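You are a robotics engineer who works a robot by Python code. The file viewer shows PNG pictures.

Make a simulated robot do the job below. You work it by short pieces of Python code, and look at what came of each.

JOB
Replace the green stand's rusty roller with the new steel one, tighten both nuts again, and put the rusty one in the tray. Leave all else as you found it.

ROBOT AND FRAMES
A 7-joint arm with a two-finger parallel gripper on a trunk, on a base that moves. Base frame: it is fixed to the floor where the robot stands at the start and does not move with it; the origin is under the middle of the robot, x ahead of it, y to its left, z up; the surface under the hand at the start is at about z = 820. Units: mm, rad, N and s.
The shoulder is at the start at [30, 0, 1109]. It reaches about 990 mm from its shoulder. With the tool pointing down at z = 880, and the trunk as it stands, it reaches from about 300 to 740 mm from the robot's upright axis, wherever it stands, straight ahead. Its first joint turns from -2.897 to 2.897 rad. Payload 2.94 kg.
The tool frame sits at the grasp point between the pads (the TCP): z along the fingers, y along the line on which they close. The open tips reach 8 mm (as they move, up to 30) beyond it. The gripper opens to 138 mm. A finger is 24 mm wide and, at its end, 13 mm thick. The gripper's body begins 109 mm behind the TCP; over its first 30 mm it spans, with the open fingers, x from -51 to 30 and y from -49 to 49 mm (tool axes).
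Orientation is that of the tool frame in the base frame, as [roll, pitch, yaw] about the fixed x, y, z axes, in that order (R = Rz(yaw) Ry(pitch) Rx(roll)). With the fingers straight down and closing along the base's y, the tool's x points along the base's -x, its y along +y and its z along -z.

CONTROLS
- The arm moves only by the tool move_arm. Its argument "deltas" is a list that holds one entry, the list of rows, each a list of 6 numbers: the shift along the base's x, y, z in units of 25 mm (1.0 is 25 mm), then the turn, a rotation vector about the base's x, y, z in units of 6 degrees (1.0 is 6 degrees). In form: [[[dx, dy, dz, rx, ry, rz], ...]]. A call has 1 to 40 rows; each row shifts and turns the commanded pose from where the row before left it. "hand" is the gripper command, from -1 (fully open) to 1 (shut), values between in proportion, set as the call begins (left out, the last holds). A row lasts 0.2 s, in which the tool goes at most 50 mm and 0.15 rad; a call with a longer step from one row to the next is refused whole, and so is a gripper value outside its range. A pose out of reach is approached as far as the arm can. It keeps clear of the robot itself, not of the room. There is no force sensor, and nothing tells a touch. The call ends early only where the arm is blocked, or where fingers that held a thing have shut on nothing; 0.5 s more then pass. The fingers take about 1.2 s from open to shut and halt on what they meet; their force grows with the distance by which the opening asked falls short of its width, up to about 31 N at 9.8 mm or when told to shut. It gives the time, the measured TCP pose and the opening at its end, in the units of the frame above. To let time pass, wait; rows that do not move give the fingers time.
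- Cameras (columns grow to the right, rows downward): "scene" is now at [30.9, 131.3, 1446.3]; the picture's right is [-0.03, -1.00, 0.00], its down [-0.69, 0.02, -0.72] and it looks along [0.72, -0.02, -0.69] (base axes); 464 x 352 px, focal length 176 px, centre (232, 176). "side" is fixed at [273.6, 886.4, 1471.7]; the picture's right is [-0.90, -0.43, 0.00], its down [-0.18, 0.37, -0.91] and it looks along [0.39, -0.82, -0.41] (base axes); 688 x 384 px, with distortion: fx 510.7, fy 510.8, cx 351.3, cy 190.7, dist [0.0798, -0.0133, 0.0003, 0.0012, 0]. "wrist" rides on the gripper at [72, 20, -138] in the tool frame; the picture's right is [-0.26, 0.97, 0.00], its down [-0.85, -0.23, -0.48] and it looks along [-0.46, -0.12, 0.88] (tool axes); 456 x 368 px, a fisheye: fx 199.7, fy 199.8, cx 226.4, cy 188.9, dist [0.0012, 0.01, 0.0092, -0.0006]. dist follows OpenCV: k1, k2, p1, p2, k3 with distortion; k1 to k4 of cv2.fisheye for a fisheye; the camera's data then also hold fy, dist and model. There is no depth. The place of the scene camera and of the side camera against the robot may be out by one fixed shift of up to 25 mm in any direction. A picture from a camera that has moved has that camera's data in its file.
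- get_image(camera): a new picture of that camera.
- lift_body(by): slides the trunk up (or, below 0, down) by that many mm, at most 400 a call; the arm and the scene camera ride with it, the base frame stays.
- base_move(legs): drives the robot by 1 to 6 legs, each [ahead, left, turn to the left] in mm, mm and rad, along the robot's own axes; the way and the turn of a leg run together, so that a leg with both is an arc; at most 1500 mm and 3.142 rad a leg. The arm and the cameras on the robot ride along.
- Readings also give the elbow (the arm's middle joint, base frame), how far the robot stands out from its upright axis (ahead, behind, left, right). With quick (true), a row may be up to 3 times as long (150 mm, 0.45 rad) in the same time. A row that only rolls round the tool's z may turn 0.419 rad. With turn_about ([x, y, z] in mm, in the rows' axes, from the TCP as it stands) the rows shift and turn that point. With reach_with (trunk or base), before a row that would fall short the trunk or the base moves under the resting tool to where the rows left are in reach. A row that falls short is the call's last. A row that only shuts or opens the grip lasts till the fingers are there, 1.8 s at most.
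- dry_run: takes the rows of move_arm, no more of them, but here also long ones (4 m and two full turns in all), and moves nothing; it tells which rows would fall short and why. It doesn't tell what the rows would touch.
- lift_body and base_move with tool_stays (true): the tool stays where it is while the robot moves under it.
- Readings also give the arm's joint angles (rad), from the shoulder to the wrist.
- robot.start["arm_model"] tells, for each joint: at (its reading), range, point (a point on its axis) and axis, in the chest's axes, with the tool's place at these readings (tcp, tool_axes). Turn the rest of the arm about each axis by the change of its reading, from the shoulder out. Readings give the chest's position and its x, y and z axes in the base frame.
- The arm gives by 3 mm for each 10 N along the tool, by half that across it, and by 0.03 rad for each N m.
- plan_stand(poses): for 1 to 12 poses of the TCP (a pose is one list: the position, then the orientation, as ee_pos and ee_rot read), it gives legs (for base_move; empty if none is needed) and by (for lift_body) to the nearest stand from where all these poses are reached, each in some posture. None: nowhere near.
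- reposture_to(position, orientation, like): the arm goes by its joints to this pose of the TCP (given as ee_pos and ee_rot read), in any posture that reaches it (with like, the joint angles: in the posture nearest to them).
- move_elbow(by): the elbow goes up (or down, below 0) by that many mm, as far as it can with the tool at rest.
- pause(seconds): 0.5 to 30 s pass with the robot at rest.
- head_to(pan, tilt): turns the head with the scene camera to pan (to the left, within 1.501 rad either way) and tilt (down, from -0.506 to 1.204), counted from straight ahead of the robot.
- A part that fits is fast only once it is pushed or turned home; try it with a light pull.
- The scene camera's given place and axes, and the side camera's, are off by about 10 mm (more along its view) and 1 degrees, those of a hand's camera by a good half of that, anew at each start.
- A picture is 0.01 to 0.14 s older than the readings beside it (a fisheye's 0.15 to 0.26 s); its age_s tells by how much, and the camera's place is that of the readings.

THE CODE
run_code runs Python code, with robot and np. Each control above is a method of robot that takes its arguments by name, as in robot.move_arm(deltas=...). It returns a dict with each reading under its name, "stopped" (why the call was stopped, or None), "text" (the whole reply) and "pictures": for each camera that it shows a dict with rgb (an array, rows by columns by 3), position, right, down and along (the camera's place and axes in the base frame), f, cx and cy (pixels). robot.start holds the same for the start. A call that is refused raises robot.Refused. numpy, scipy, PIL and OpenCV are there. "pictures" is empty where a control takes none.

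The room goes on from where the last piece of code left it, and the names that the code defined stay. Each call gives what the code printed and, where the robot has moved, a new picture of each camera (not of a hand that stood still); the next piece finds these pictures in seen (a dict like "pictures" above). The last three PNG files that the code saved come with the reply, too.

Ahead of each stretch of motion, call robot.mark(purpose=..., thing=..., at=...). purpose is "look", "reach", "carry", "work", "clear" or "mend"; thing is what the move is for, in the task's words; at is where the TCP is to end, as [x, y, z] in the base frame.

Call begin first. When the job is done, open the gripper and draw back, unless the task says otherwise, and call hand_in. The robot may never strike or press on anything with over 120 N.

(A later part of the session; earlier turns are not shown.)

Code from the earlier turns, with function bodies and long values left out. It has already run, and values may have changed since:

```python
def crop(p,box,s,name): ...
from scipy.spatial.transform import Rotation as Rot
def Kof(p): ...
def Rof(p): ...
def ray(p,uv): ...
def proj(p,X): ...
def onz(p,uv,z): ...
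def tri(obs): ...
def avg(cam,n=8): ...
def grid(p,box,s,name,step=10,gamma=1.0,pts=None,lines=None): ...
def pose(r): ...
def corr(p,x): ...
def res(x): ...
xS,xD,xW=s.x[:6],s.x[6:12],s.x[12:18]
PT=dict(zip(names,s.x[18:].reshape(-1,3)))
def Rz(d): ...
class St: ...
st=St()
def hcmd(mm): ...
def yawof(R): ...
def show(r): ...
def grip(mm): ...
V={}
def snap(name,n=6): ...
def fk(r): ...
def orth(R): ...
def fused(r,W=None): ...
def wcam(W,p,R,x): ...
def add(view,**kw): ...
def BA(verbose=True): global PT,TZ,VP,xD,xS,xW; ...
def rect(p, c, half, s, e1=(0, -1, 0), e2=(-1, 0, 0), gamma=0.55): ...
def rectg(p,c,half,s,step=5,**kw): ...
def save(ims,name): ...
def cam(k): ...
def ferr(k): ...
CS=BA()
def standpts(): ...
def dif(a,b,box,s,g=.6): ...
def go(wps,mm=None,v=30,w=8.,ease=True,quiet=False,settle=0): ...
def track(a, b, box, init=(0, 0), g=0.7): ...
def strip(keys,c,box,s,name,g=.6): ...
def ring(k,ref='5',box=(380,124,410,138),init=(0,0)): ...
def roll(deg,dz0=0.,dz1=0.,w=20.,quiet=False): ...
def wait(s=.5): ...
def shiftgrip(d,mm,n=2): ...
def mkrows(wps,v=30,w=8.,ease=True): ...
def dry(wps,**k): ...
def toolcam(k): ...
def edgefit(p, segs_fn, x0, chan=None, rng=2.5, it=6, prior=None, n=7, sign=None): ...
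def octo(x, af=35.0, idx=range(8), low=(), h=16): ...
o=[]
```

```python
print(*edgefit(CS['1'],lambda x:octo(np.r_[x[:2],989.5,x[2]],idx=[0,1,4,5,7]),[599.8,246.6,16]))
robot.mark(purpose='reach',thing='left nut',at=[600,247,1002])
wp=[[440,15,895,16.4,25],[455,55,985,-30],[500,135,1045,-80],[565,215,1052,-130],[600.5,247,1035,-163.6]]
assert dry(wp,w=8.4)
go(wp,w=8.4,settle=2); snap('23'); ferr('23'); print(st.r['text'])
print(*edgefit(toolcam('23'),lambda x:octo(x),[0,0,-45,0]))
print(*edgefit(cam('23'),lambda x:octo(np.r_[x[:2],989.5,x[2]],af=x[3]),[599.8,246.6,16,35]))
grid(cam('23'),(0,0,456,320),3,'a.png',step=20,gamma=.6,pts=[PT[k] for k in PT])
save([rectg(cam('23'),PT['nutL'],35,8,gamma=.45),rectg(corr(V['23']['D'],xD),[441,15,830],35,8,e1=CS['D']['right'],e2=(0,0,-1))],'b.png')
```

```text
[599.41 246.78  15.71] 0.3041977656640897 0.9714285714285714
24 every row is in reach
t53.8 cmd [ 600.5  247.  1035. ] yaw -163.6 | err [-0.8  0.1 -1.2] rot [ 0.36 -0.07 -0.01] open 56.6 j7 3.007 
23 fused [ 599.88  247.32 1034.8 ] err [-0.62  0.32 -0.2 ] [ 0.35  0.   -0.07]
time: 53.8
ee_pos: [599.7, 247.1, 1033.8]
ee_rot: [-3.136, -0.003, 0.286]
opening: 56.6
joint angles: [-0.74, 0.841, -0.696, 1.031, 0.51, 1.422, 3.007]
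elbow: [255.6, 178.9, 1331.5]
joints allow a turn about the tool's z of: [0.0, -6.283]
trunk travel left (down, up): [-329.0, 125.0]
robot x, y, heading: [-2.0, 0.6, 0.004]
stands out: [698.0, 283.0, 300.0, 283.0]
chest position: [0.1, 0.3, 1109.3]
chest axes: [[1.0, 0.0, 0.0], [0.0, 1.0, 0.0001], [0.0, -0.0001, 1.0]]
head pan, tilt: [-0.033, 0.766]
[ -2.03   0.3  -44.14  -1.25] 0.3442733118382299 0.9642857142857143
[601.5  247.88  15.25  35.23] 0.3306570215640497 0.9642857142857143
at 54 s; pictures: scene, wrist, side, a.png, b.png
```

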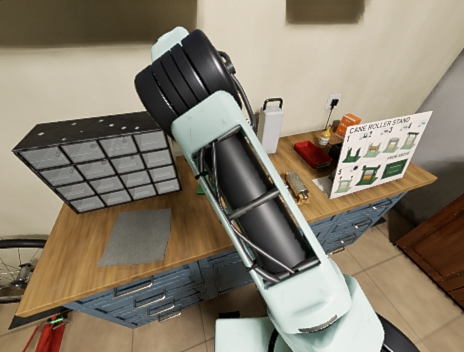

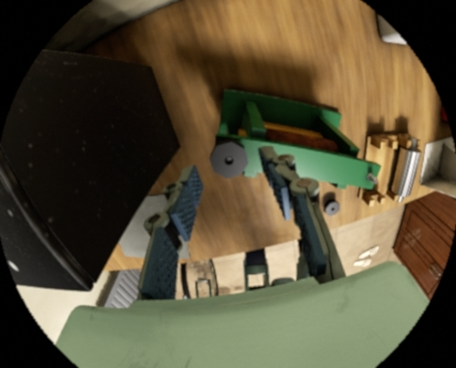

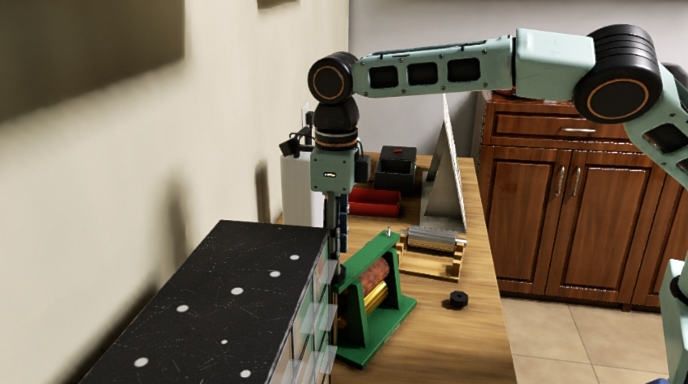

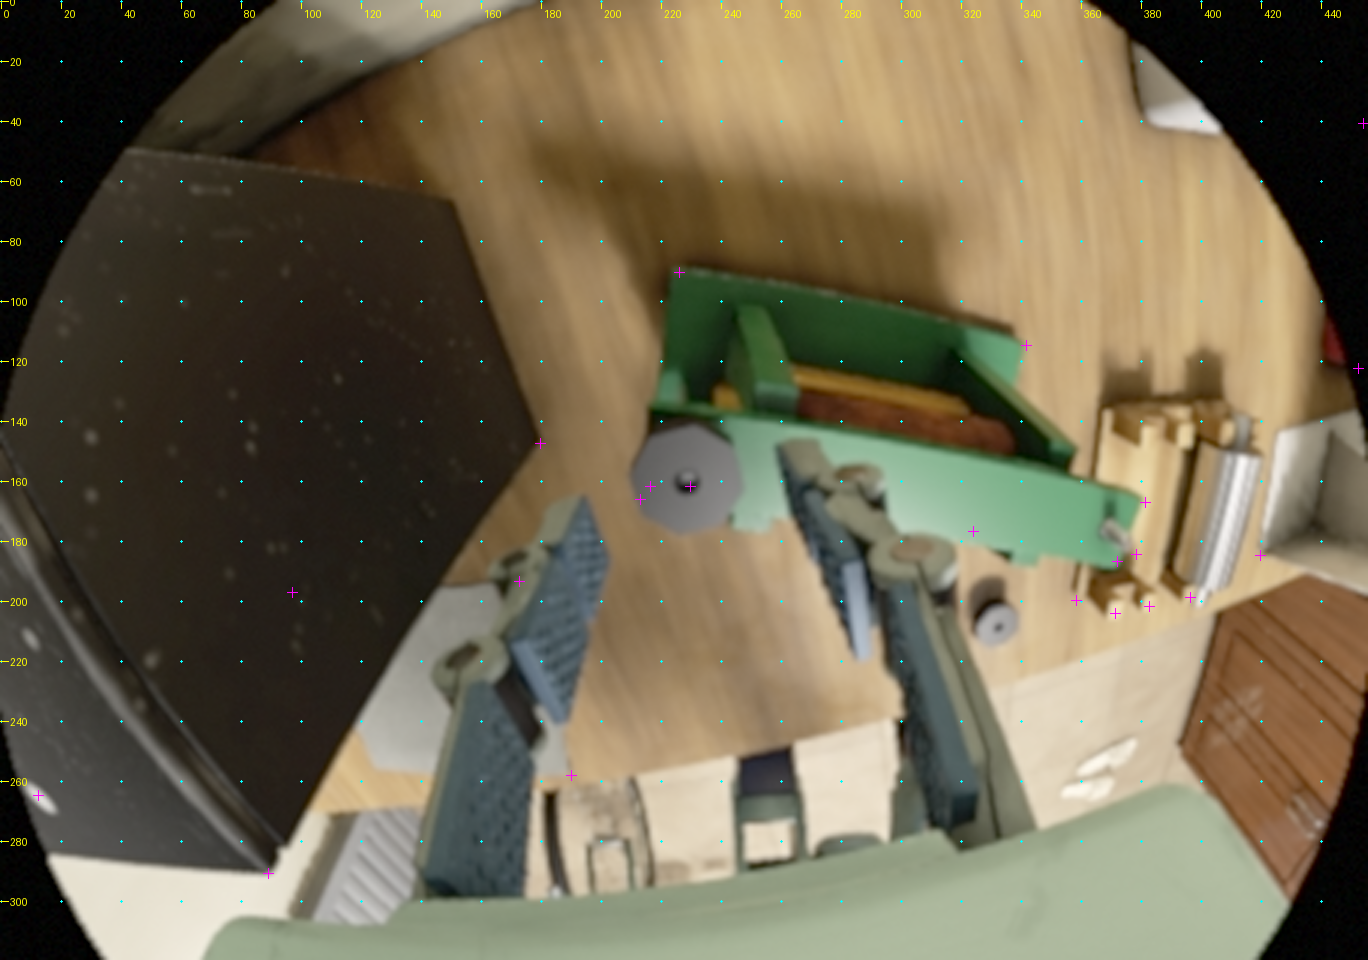

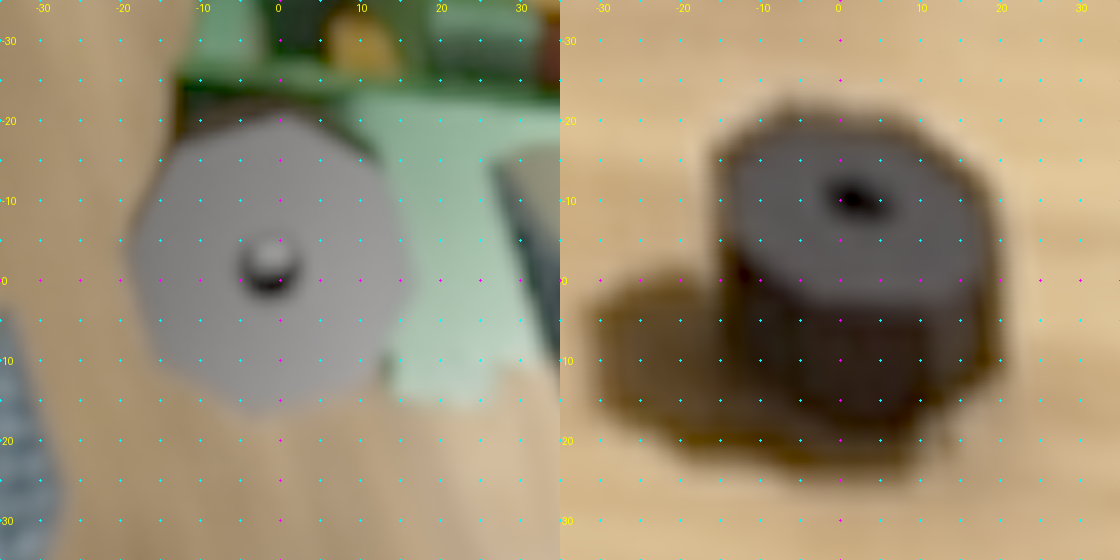

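```python
def nutfit(k,z=-13.4,a=0,zfix=None):
    if zfix is None: x,e,f=edgefit(toolcam(k),lambda x:octo(x),[0,0,z,a])
    else:
        x,e,f=edgefit(toolcam(k),lambda x:octo(np.r_[x[:2],zfix,x[3]],af=x[2]),[0,0,35,a])
    print(k,'nut in hand frame',x,'world offset',(Rz(V[k]['yaw'])@np.r_[x[:2],0])[:2],round(e,2)); return x
go([602.1,247.4,1001.5,-163.0],v=15,settle=1); snap('24'); ferr('24'); nutfit('24',-12); nutfit('24',zfix=-12)
print(robot.dry_run(deltas=[[[0,0,0,0,0,15/6]]*27])['text'])
grid(corr(V['24']['D'],xD),(270,100,390,300),5,'a.png',gamma=.6)
```

```text
t54.8 cmd [ 602.1  247.4 1001.5] yaw -163.0 | err [-0.1 -1.8 -2. ] rot [ 0.16 -0.01 -0.15] open 56.6 j7 2.983 
24 fused [ 602.29  246.06 1000.39] err [ 0.19 -1.34 -1.11] [ 0.21  0.04 -0.19]
24 nut in hand frame [  0.48  -2.22 -12.84  -1.29] world offset [-1.11  1.99] 0.23
24 nut in hand frame [ 0.1  -2.12 34.8  -1.29] world offset [-0.72  2.  ] 0.23
would fall short: row 27 (row 27: joint 7 at its end (1 is at the shoulder); short by 1.0 mm and 0.244 rad; another posture of the arm reaches the last pose; with reach_with the robot looks for a place from which the rows are in reach)
at 55 s; pictures: scene, wrist, side, a.png
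```

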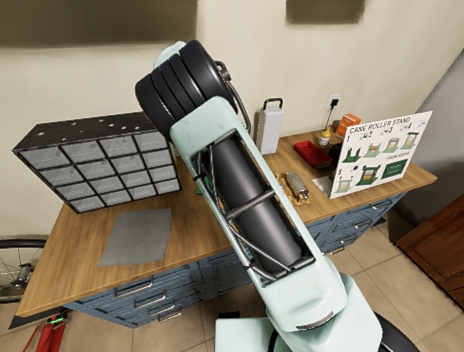

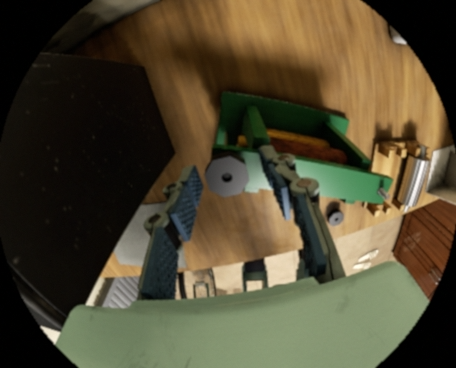

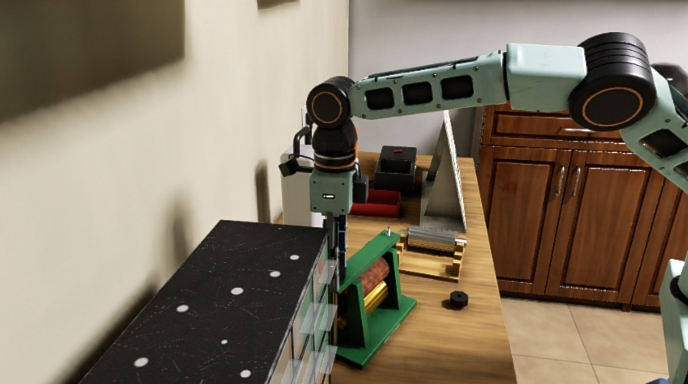

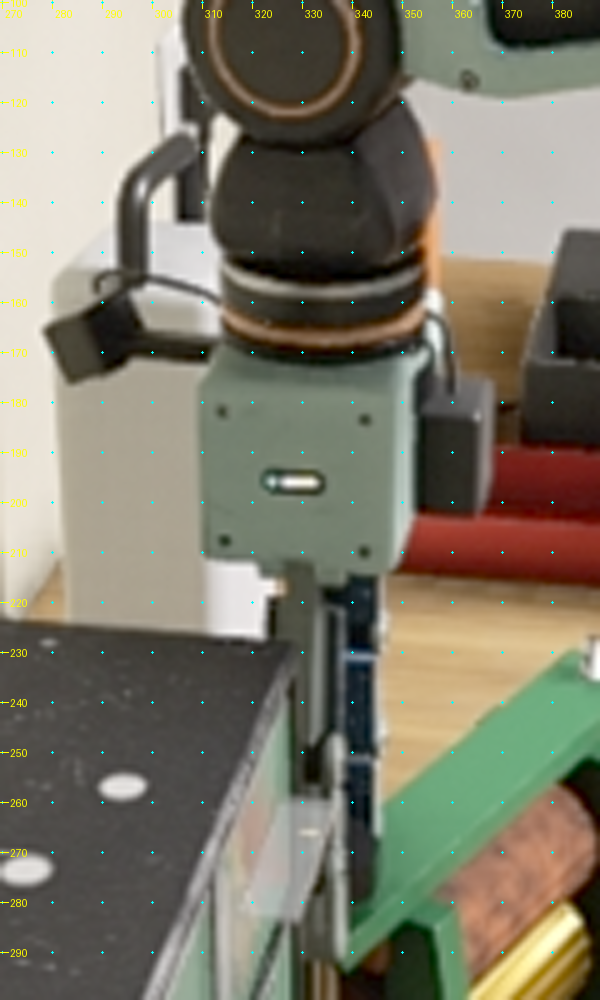

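```python
robot.mark(purpose='work',thing='left nut',at=[601,248,1005])
shiftgrip([-0.7,1.5,0],0,n=3); snap('25',3); ferr('25'); nutfit('25',-11)
assert 33<st.r['opening']<36.5
def ringL(k,ref='25'):
    dz=fused(V[k]['r'],V[k]['W'])[0][2]-fused(V[ref]['r'],V[ref]['W'])[0][2]
    d=track(V[ref]['D'],V[k]['D'],(318,153,350,170),init=(0,-dz*.65)); print(k,'ring px',d,'rise mm',round(-d[1]/.65,2),'cmd rise',round(V[k]['p'][2]-V[ref]['p'][2],2),'stand',track(V['4']['D'],V[k]['D'],(350,300,420,372))); return -d[1]/.65
roll(360,dz0=.7,dz1=.7,w=16); snap('26',3); ferr('26'); ringL('26'); print(st.r['joint angles'],st.r['elbow'])
grip(50); snap('27',3); ferr('27'); ringL('27'); nutfit('27',-12)
```

```text
t55.7 cmd [ 601.4  248.9 1001.5] yaw -163.0 | err [-1.6 -1.  -1. ] rot [ 0.13  0.1  -0.16] open 34.9 j7 2.988 
25 fused [ 600.45  248.25 1000.86] err [-0.95 -0.65 -0.64] [ 0.14  0.22 -0.21]
25 nut in hand frame [-0.28  0.54 -8.72 -0.46] world offset [ 0.42 -0.43] 0.25
t60.9 cmd [ 601.4  248.9 1002.9] yaw 197.0 | err [-0.6  0.  -1.6] rot [ 0.13  0.1  -0.04] open 34.9 j7 -2.805 
26 fused [ 601.3   248.37 1002.02] err [-0.1  -0.53 -0.88] [ 0.18  0.09 -0.11]
26 ring px [-1.45 -1.04] rise mm 1.6 cmd rise 1.4 stand [ 0.05 -0.06]
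[-0.122, 0.841, 0.567, 1.077, -0.421, 1.33, -2.805] [312.6, 54.3, 1325.2]
t61.5 cmd [ 601.4  248.9 1002.9] yaw 197.0 | err [ 1.3 -1.  -1.2] rot [ 0.13  0.1  -0.04] open 49.4 j7 -2.806 
27 fused [ 601.9   248.38 1001.87] err [ 0.5  -0.52 -1.03] [ 0.18  0.15 -0.07]
27 ring px [-1.87 -1.26] rise mm 1.94 cmd rise 1.4 stand [ 0.05 -0.05]
27 nut in hand frame [  1.5   -0.18 -10.2   -1.29] world offset [-1.49 -0.26] 0.32
at 62 s; pictures: scene, wrist, side
```

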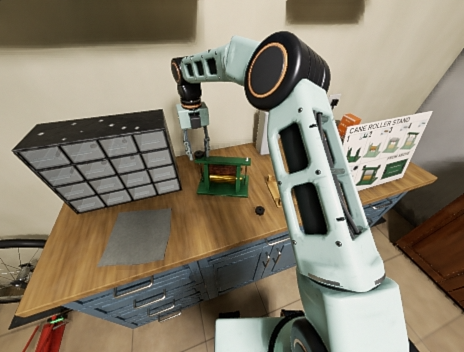

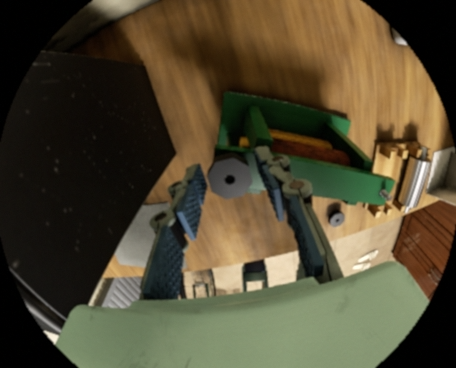

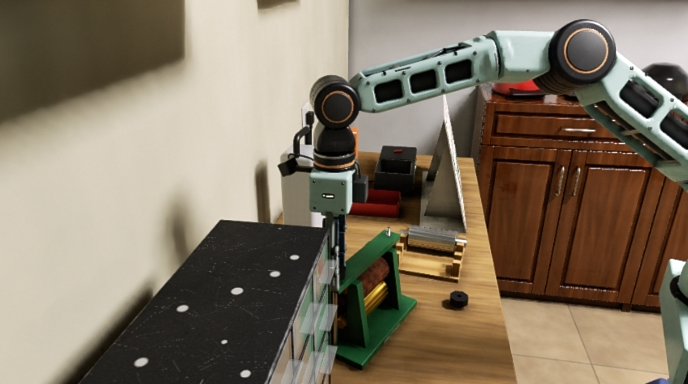

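```python
t=robot.dry_run(deltas=[[[0,0,0,0,0,-8/6]]+[[0,0,0,0,0,-344/18/6]]*18+[[0,0,0,0,0,-8/6]]])['text']; print(t); assert 'every row' in t
roll(-360,w=20); snap('28',3); ferr('28'); x=nutfit('28',zfix=-11)
d=np.clip((Rz(st.yaw)@np.r_[x[:2],0])*.6,-1.2,1.2)
shiftgrip(d,0); snap('29',3); ferr('29'); ringL('29'); nutfit('29',-10)
assert 33<st.r['opening']<36.5
roll(360,dz0=1.2,dz1=1.8,w=16); snap('30',3); ferr('30'); ringL('30')
```

```text
every row is in reach
t65.9 cmd [ 601.4  248.9 1002.9] yaw -163.0 | err [ 0.5  0.9 -0.9] rot [ 0.19 -0.12 -0.15] open 49.4 j7 2.998 
28 fused [ 601.8   249.52 1002.79] err [ 0.4   0.62 -0.11] [ 0.2  -0.08 -0.25]
28 nut in hand frame [ 1.16  1.58 35.29 -3.08] world offset [-0.65 -1.85] 0.3
t66.6 cmd [ 601.01  247.79 1002.9 ] yaw -163.0 | err [-0.01 -0.29 -0.5 ] rot [ 0.08 -0.15 -0.15] open 34.9 j7 2.997 
29 fused [ 601.15  248.08 1003.11] err [0.13 0.29 0.21] [ 0.16 -0.09 -0.24]
29 ring px [ 0.55 -0.99] rise mm 1.53 cmd rise 1.4 stand [-0.02  0.  ]
29 nut in hand frame [ 0.19  0.58 -9.82  0.14] world offset [-0.02 -0.61] 0.2
t71.8 cmd [ 601.01  247.79 1005.9 ] yaw 197.0 | err [ 0.19 -0.19 -1.9 ] rot [ 0.18 -0.07  0.13] open 34.9 j7 -2.806 
30 fused [ 601.13  248.14 1003.33] err [ 0.12  0.35 -2.57] [ 0.19 -0.    0.11]
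30 ring px [-1.18 -2.1 ] rise mm 3.23 cmd rise 4.4 stand [ 0.04 -0.07]
at 72 s; pictures: scene, wrist, side
```

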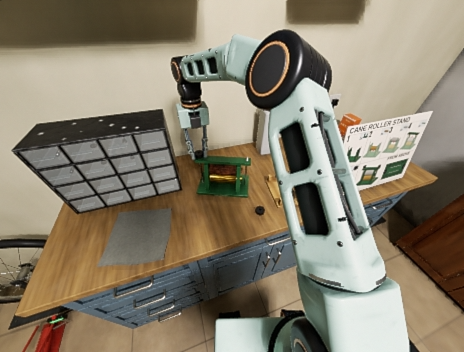

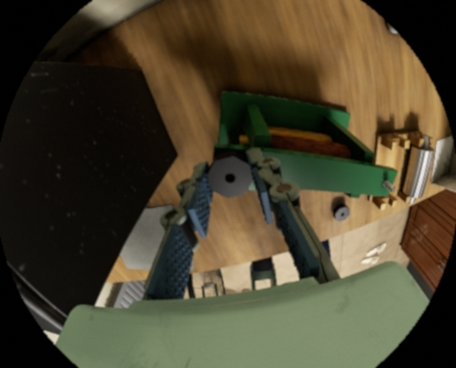

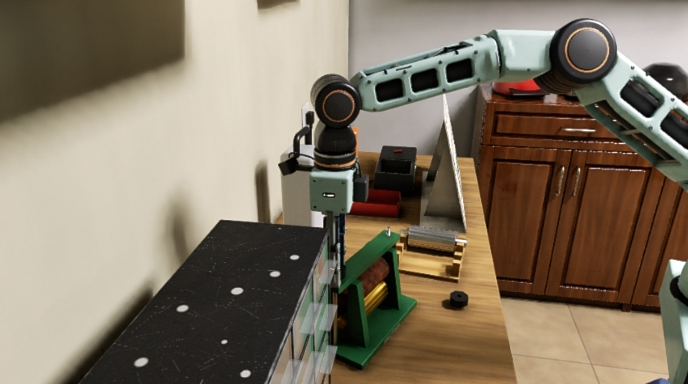

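```python
grip(50); snap('31',2); ferr('31'); ringL('31')
roll(-360,dz0=-1.8,w=20); snap('32',3); ferr('32'); x=nutfit('32',zfix=-11)
d=np.clip((Rz(st.yaw)@np.r_[x[:2],0])*.5,-1,1)
shiftgrip(d,0); snap('33',3); ferr('33'); ringL('33'); nutfit('33',-10)
assert 33<st.r['opening']<36.5
roll(270,dz0=1.4,dz1=1.8,w=16); snap('34',3); ferr('34'); ringL('34')
```

```text
t72.5 cmd [ 601.01  247.79 1005.9 ] yaw 197.0 | err [ 0.99 -1.19 -1.8 ] rot [0.14 0.04 0.13] open 49.7 j7 -2.81 
31 fused [ 601.65  246.78 1004.59] err [ 0.64 -1.01 -1.31] [0.16 0.02 0.15]
31 ring px [-1.02 -3.24] rise mm 4.98 cmd rise 4.4 stand [ 0.04 -0.07]
t77.0 cmd [ 601.01  247.79 1004.1 ] yaw -163.0 | err [-0.41 -1.39 -2.6 ] rot [-0.16  0.01 -0.33] open 49.7 j7 2.997 
32 fused [ 600.42  247.46 1002.04] err [-0.59 -0.33 -2.06] [-0.17 -0.07 -0.27]
32 nut in hand frame [-0.67 -0.88 35.84 -0.54] world offset [0.38 1.03] 0.34
t78.1 cmd [ 601.2   248.31 1004.1 ] yaw -163.0 | err [-1.3  -0.91 -0.2 ] rot [-0.16  0.01 -0.21] open 34.7 j7 2.998 
33 fused [ 600.07  248.15 1003.79] err [-1.13 -0.16 -0.31] [-0.18  0.01 -0.15]
33 ring px [ 0.31 -1.94] rise mm 2.98 cmd rise 2.6 stand [-0.02  0.01]
33 nut in hand frame [ -0.99   0.59 -10.31  -0.28] world offset [ 1.12 -0.27] 0.28
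t82.1 cmd [ 601.2   248.31 1007.3 ] yaw 107.0 | err [-0.5   0.49 -2.4 ] rot [0.07 0.18 0.06] open 34.7 j7 -1.351 
34 fused [ 600.74  249.22 1005.66] err [-0.46  0.91 -1.64] [0.05 0.2  0.04]
34 ring px [-1.73 -2.95] rise mm 4.54 cmd rise 5.8 stand [ 0.03 -0.  ]
at 82 s; pictures: scene, wrist, side
```

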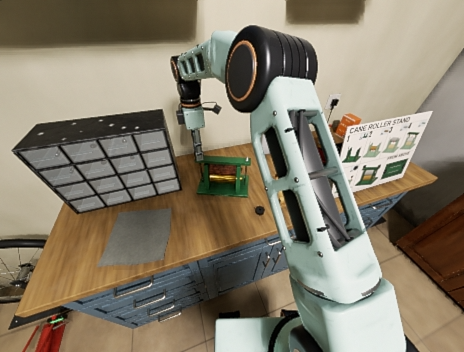

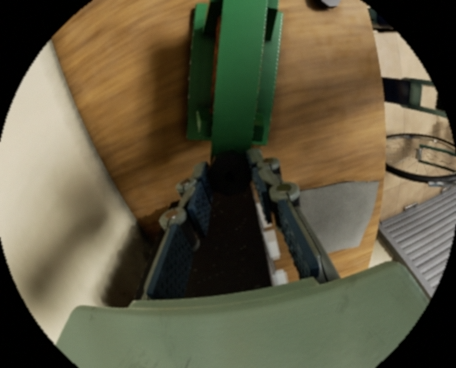

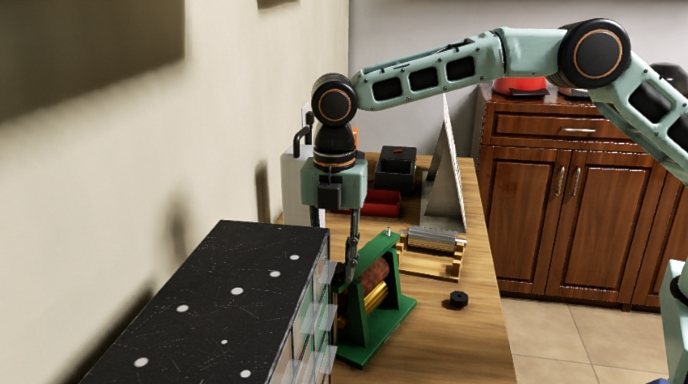

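```python
go([601.0,248.1,1008.8,197],w=8.4,settle=1); snap('35',3); ferr('35'); ringL('35'); nutfit('35',-10)
```

```text
t84.9 cmd [ 601.   248.1 1008.8] yaw 197.0 | err [-1.  -0.3 -0.9] rot [-0.14  0.14 -0.04] open 34.7 j7 -2.813 
35 fused [ 600.43  247.41 1007.28] err [-0.57 -0.69 -1.52] [-0.07  0.15 -0.  ]
35 ring px [-1.13 -4.84] rise mm 7.44 cmd rise 7.3 stand [ 0.05 -0.04]
35 nut in hand frame [ -0.76   0.45 -11.08  -2.03] world offset [ 0.86 -0.21] 0.34
at 85 s; pictures: scene, wrist, side
```

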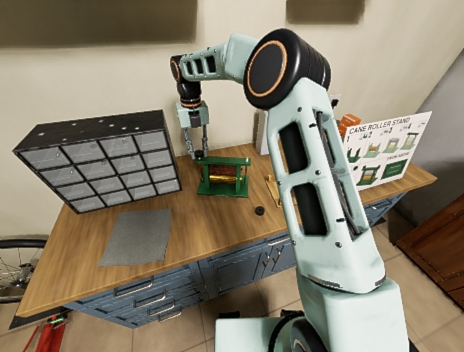

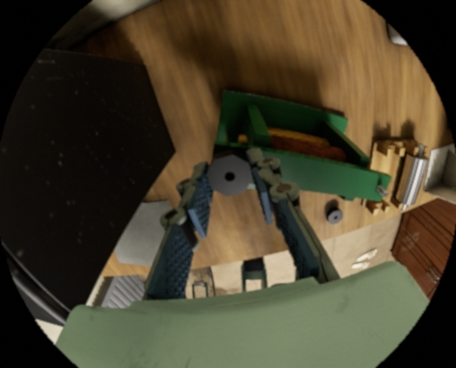

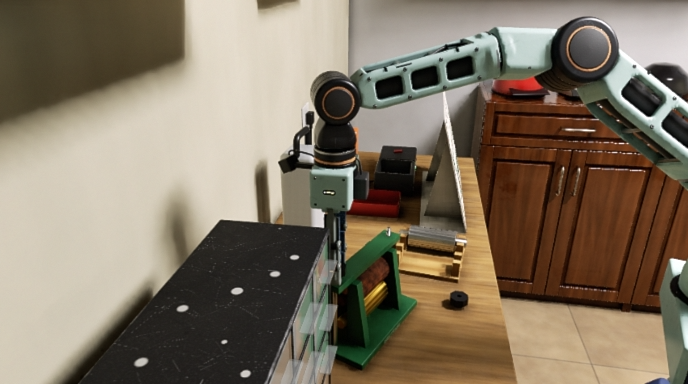

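```python
robot.mark(purpose='carry',thing='left nut',at=[360,260,853])
go([601.6,248.1,1017,207],v=2.2,ease=False,settle=1); snap('36',3); ferr('36'); a=ringL('36'); x=nutfit('36',-10)
strip(['35','36'],'W',(190,135,270,215),8,'a.png',g=.45)
```

```text
t86.0 cmd [ 601.6  248.1 1017. ] yaw 207.0 | err [-1.   0.5 -2.5] rot [-0.13  0.19 -0.13] open 34.7 j7 -2.978 
36 fused [ 600.86  247.84 1014.77] err [-0.74 -0.26 -2.23] [-0.16  0.21 -0.09]
36 ring px [-2.09 -9.78] rise mm 15.04 cmd rise 15.5 stand [ 0.04 -0.06]
36 nut in hand frame [ -0.78   0.47 -10.83  -1.02] world offset [ 0.9  -0.06] 0.28
at 86 s; pictures: scene, wrist, side, a.png
```

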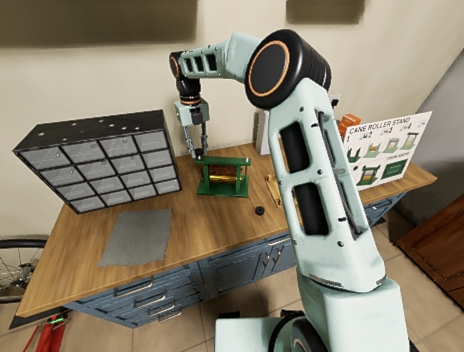

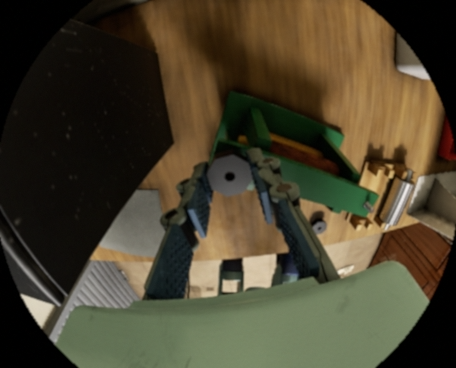

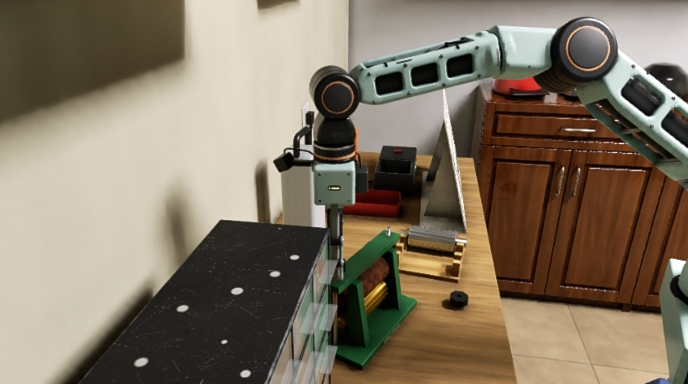

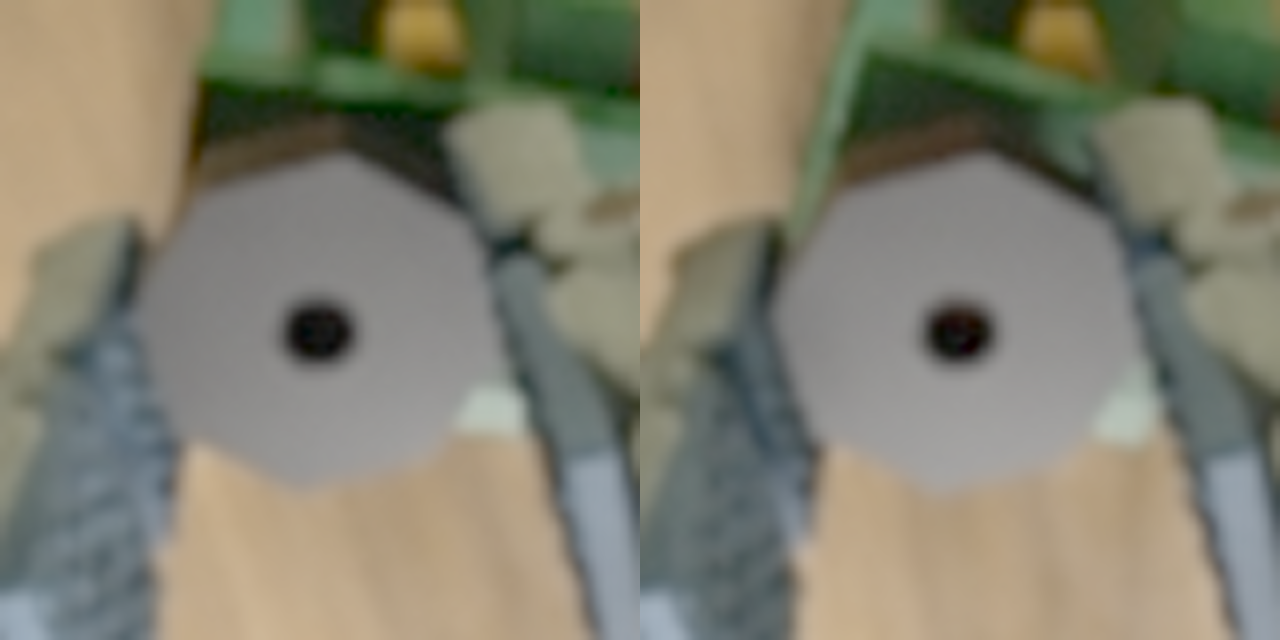

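```python
wp=[[601.7,248.1,1029,207,3],[601.7,248.1,1042,204,10],[560,238,1050,180],[480,235,1035,150],[400,250,970,115],[360,260,895,88],[360,260,864,83.8,15]]
assert dry(wp,w=8.4)
go(wp,w=8.4,settle=1); snap('37',3); ferr('37'); x=nutfit('37',-11)
strip(['36','37'],'W',(190,135,270,215),8,'a.png',g=.45)
```

```text
23 every row is in reach
t91.0 cmd [360. 260. 864.] yaw 83.8 | err [-2.  -0.7 -2.6] rot [-0.22  0.12  0.06] open 34.7 j7 -0.635 
37 fused [359.01 259.39 861.65] err [-0.99 -0.61 -2.35] [-0.13  0.11  0.12]
37 nut in hand frame [  1.49  -0.18 -15.97   0.5 ] world offset [0.34 1.46] 0.23
at 91 s; pictures: scene, wrist, side, a.png
```

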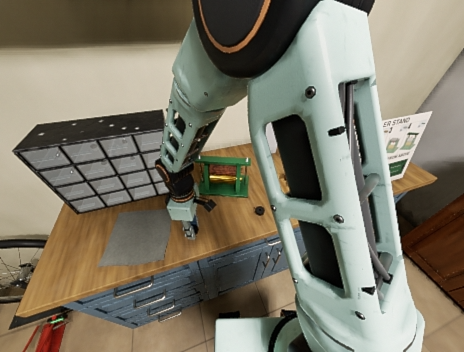

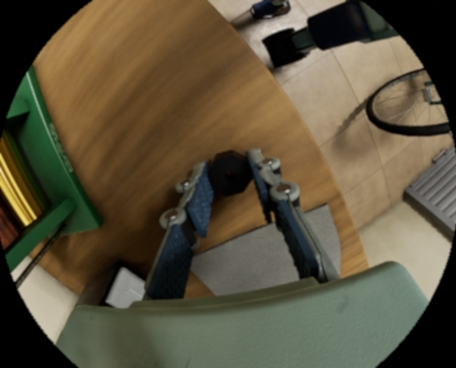

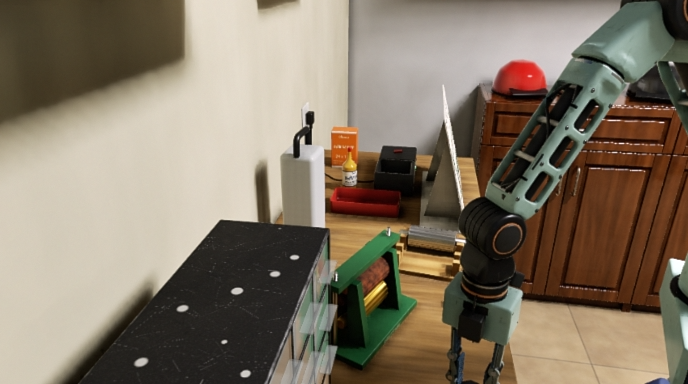

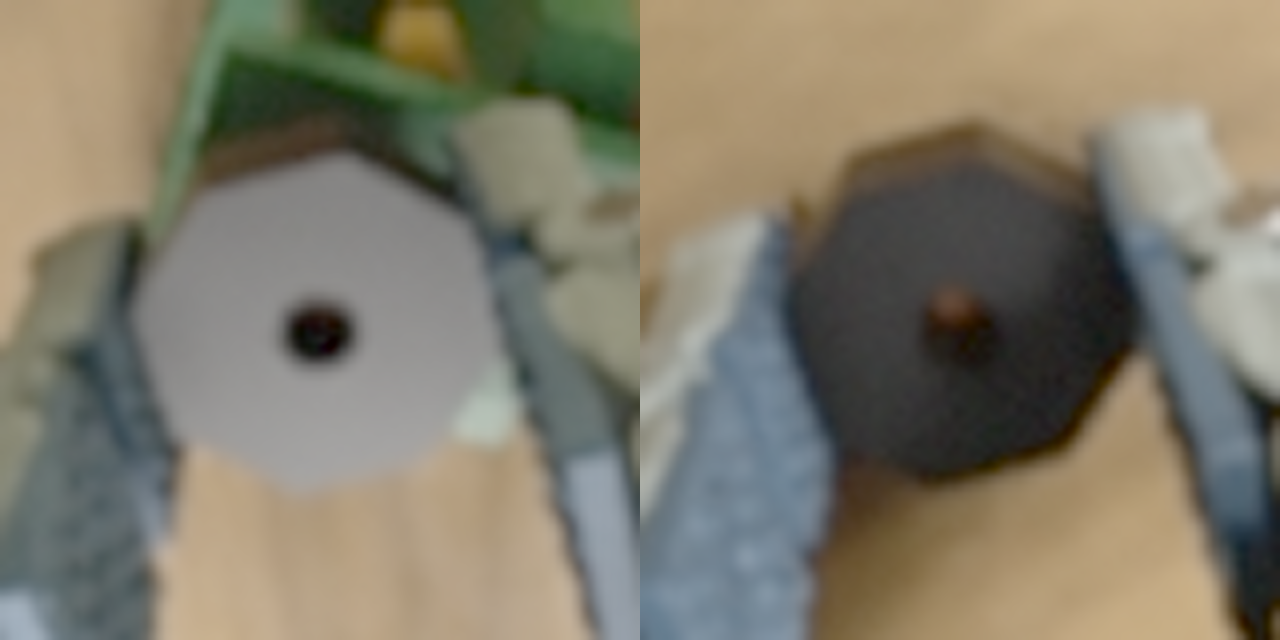

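```python
go([360,260,855.5,83.8],v=4,settle=1); snap('38',3); ferr('38'); x=nutfit('38',-14)
print(track(V['37']['D'],V['38']['D'],(455,272,515,335),init=(0,4)), proj(CS['D'],[360,260,1020])-proj(CS['D'],[360,260,1028.5]))
robot.mark(purpose='clear',thing='left nut',at=[360,260,856])
grip(56); snap('39',4); ferr('39'); x=nutfit('39',-14)
print(track(V['38']['D'],V['39']['D'],(455,276,515,339),init=(0,.3)))
strip(['37','38','39'],'W',(190,135,270,215),6,'a.png',g=.45)
grid(corr(V['39']['D'],xD),(325,212,425,376),8,'b.png',gamma=.6)
grid(cam('39'),(0,60,160,320),5,'c.png',gamma=.6)
```

```text
t92.2 cmd [360.  260.  855.5] yaw 83.8 | err [-0.1 -1.6 -1.8] rot [-0.1   0.1   0.11] open 34.7 j7 -0.632 
38 fused [359.94 258.66 853.43] err [-0.06 -1.34 -2.07] [-0.11  0.15  0.14]
38 nut in hand frame [  1.11   0.02 -14.98  -0.13] world offset [0.1  1.11] 0.33
[-1.69  4.81] [-0.67  5.01]
t93.0 cmd [360.  260.  855.5] yaw 83.8 | err [-0.1 -1.6 -1.8] rot [-0.1   0.1   0.11] open 55.6 j7 -0.632 
39 fused [359.96 258.66 853.44] err [-0.04 -1.34 -2.06] [-0.11  0.15  0.14]
39 nut in hand frame [  0.21   0.3  -13.65   1.28] world offset [-0.28  0.24] 0.3
[-0.01 -0.  ]
at 93 s; pictures: scene, wrist, side, a.png, b.png, c.png
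```

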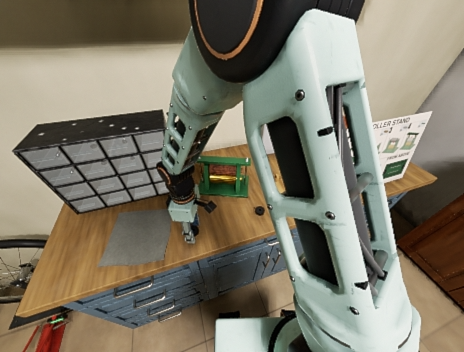

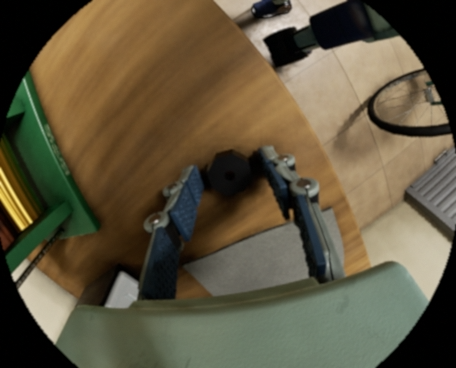

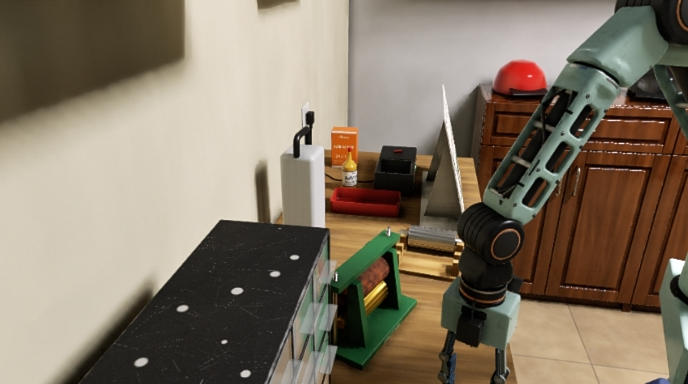

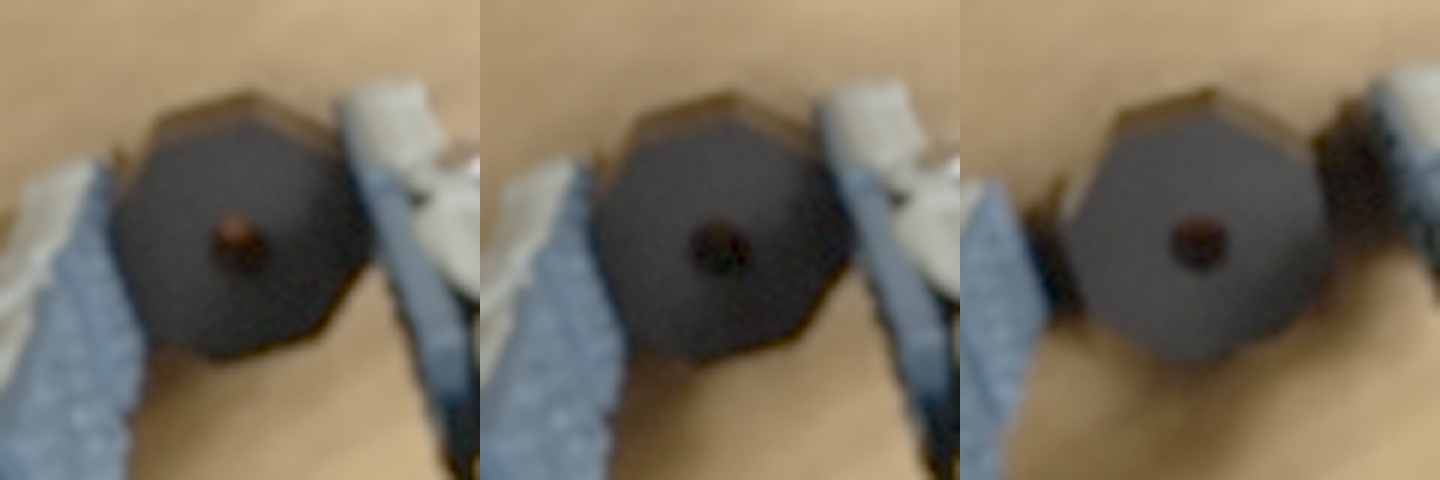

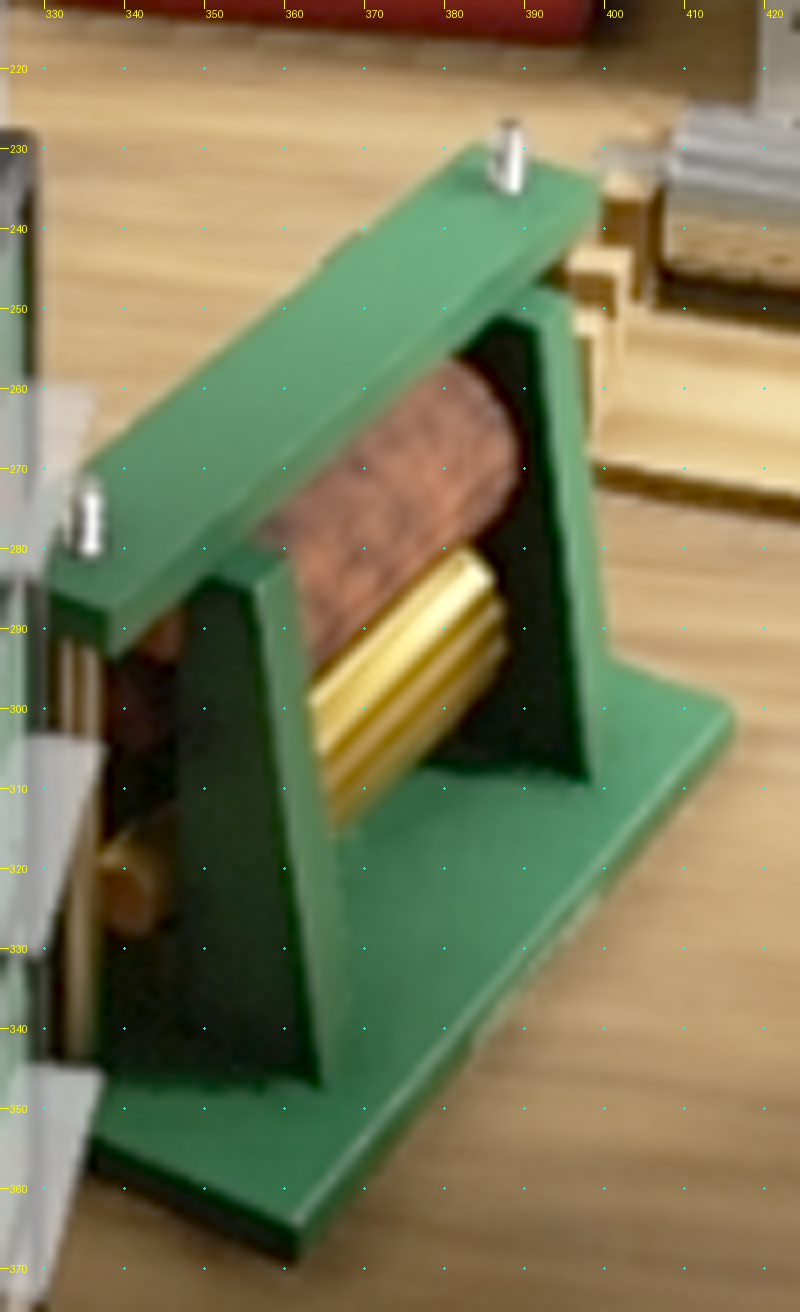

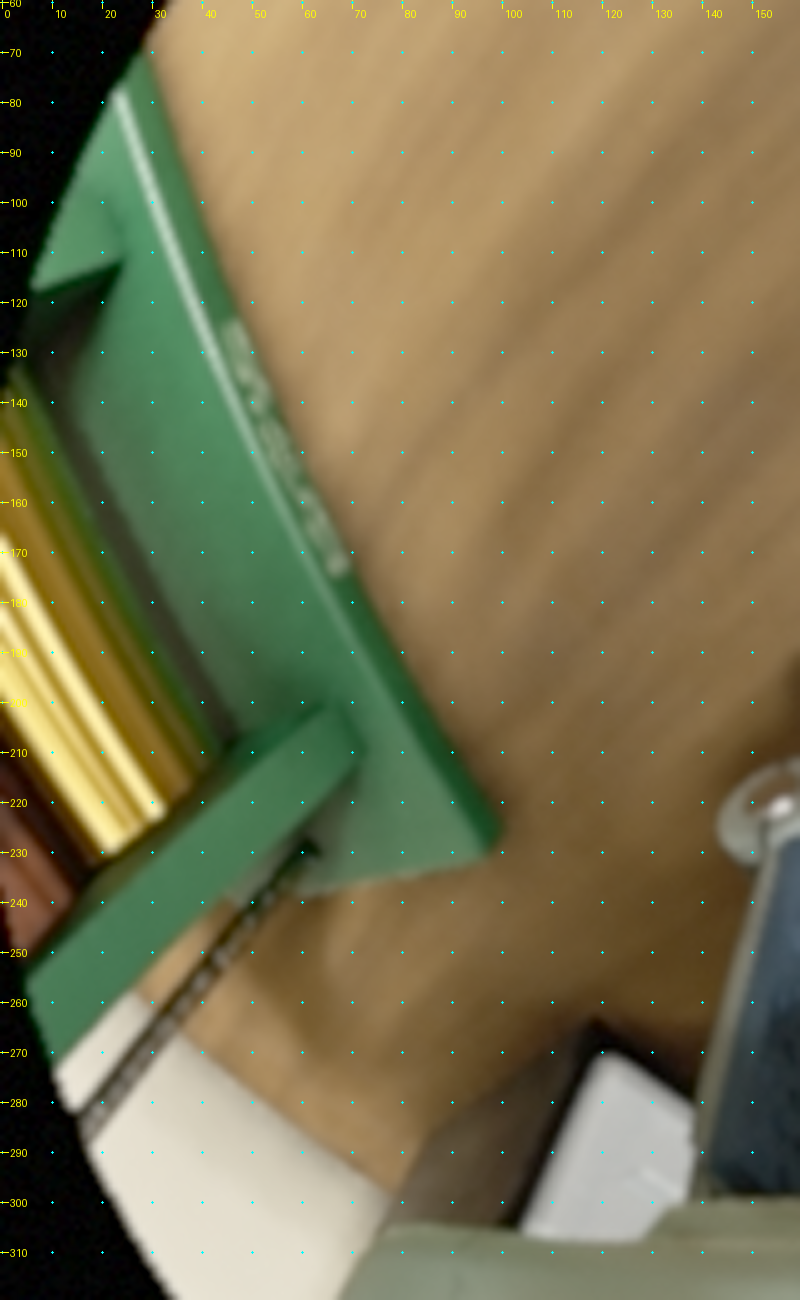

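```python
robot.mark(purpose='reach',thing='top bar of the green stand',at=[590,154.5,983])
wp=[[362,258,900,83.8],[420,232,1000,83.7],[520,185,1040,83.6],[575,160,1035,83.6],[590.6,155,1018,83.6,20]]
assert dry(wp,v=42)
go(wp,v=42,settle=2); snap('40'); ferr('40'); print(st.r['joint angles'])
grid(cam('40'),(140,20,340,290),4,'a.png',gamma=.6,pts=standpts())
```

```text
11 every row is in reach
t95.8 cmd [ 590.6  155.  1018. ] yaw 83.6 | err [-0.6 -0.3 -4. ] rot [ 0.    0.02 -0.09] open 55.6 j7 -1.124 
40 fused [ 589.3   155.41 1014.91] err [-1.3   0.41 -3.09] [ 0.01  0.12 -0.07]
[-0.175, 0.641, 0.155, 1.295, -0.098, 1.216, -1.124]
at 96 s; pictures: scene, wrist, side, a.png
```

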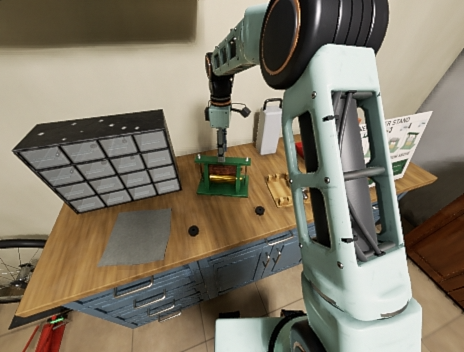

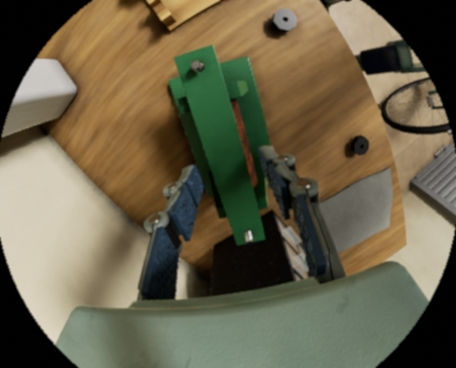

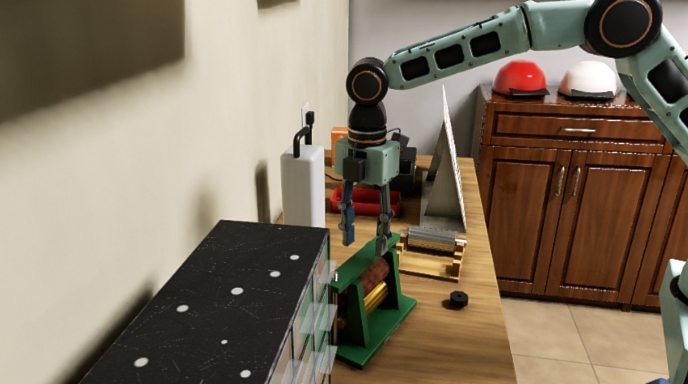

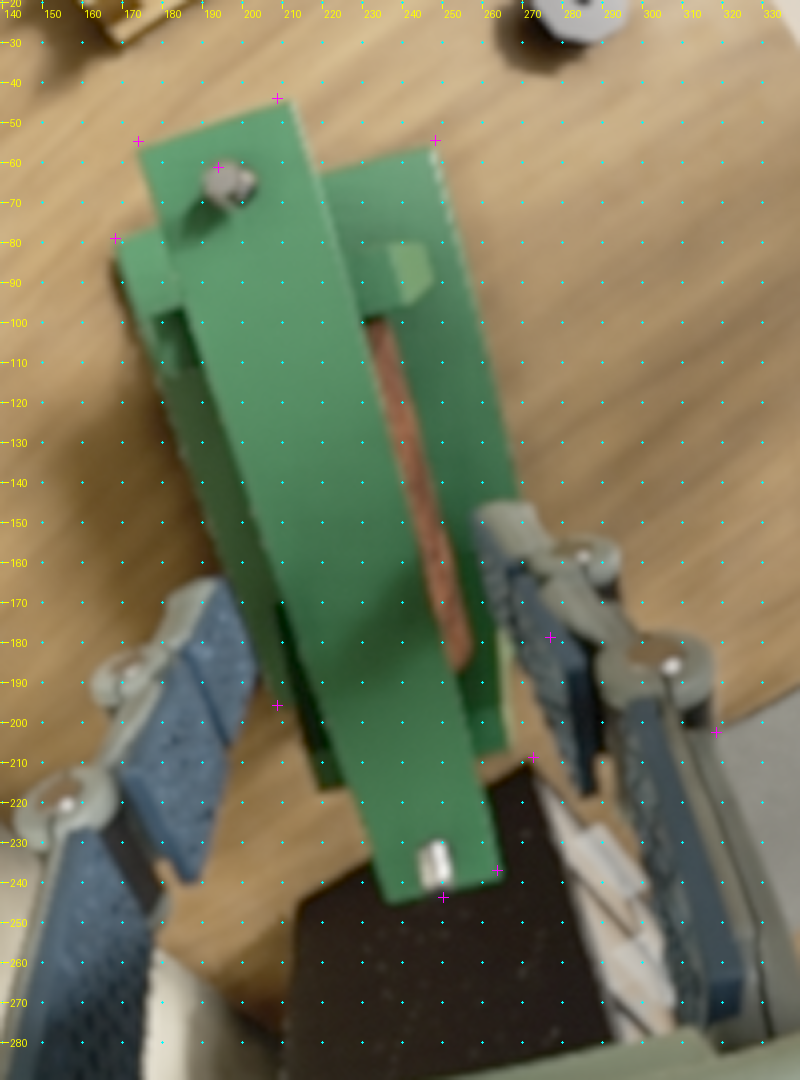

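```python
def rectsegs(c,ang,L,W,tilt=0,roll_=0,nl=4):
    R=Rz(ang)@Rot.from_euler('xy',[roll_,tilt],degrees=True).as_matrix(); c=np.array(c,float); f=lambda a,b:c+R@[a,b,0]
    S=[(f(-L/2,-W/2),f(-L/2,W/2)),(f(L/2,-W/2),f(L/2,W/2))]
    t=np.linspace(-L/2,L/2,nl+1)
    for i in range(nl): S+=[(f(t[i],-W/2),f(t[i+1],-W/2)),(f(t[i],W/2),f(t[i+1],W/2))]
    return S
T=toolcam('40'); z=966.5-1014.9
cs=np.array([onz(T,uv,z) for uv in [(174,57.2),(212,44.3),(236.5,245.7),(265.6,239.3)]]);print(cs,cs.mean(0))
x,e,f=edgefit(T,lambda x:rectsegs([x[0],x[1],z],x[2],x[3],x[4]),[*cs.mean(0)[:2],0,219,34]);print(x,e,f)
x2,e,f=edgefit(cam('40'),lambda x:rectsegs([x[0],x[1],966.5],x[2],x[3],x[4]),[589,156,83.6,219,34],rng=3);print(x2,e,f)
save([rectg(T,[x[0]-94,x[1],z],24,10),rectg(T,[x[0]-94,x[1],z+18],24,10),rectg(T,[x[0]+94,x[1],z],24,10)],'a.png')
grid(T,(140,30,300,260),5,'b.png',gamma=.6,lines=rectsegs([x[0],x[1],z],x[2],x[3],x[4]))
```

```text
[[-108.57  -19.38  -48.4 ]
 [-108.89   15.39  -48.4 ]
 [ 112.67  -20.32  -48.4 ]
 [ 112.5    17.5   -48.4 ]] [  1.93  -1.7  -48.4 ]
[  1.63  -1.97   0.18 220.6   36.38] 0.5148886917028138 0.9571428571428572
[591.34 156.82  83.7  220.62  36.37] 0.5155112603677887 0.9571428571428572
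at 96 s; pictures: a.png, b.png
```

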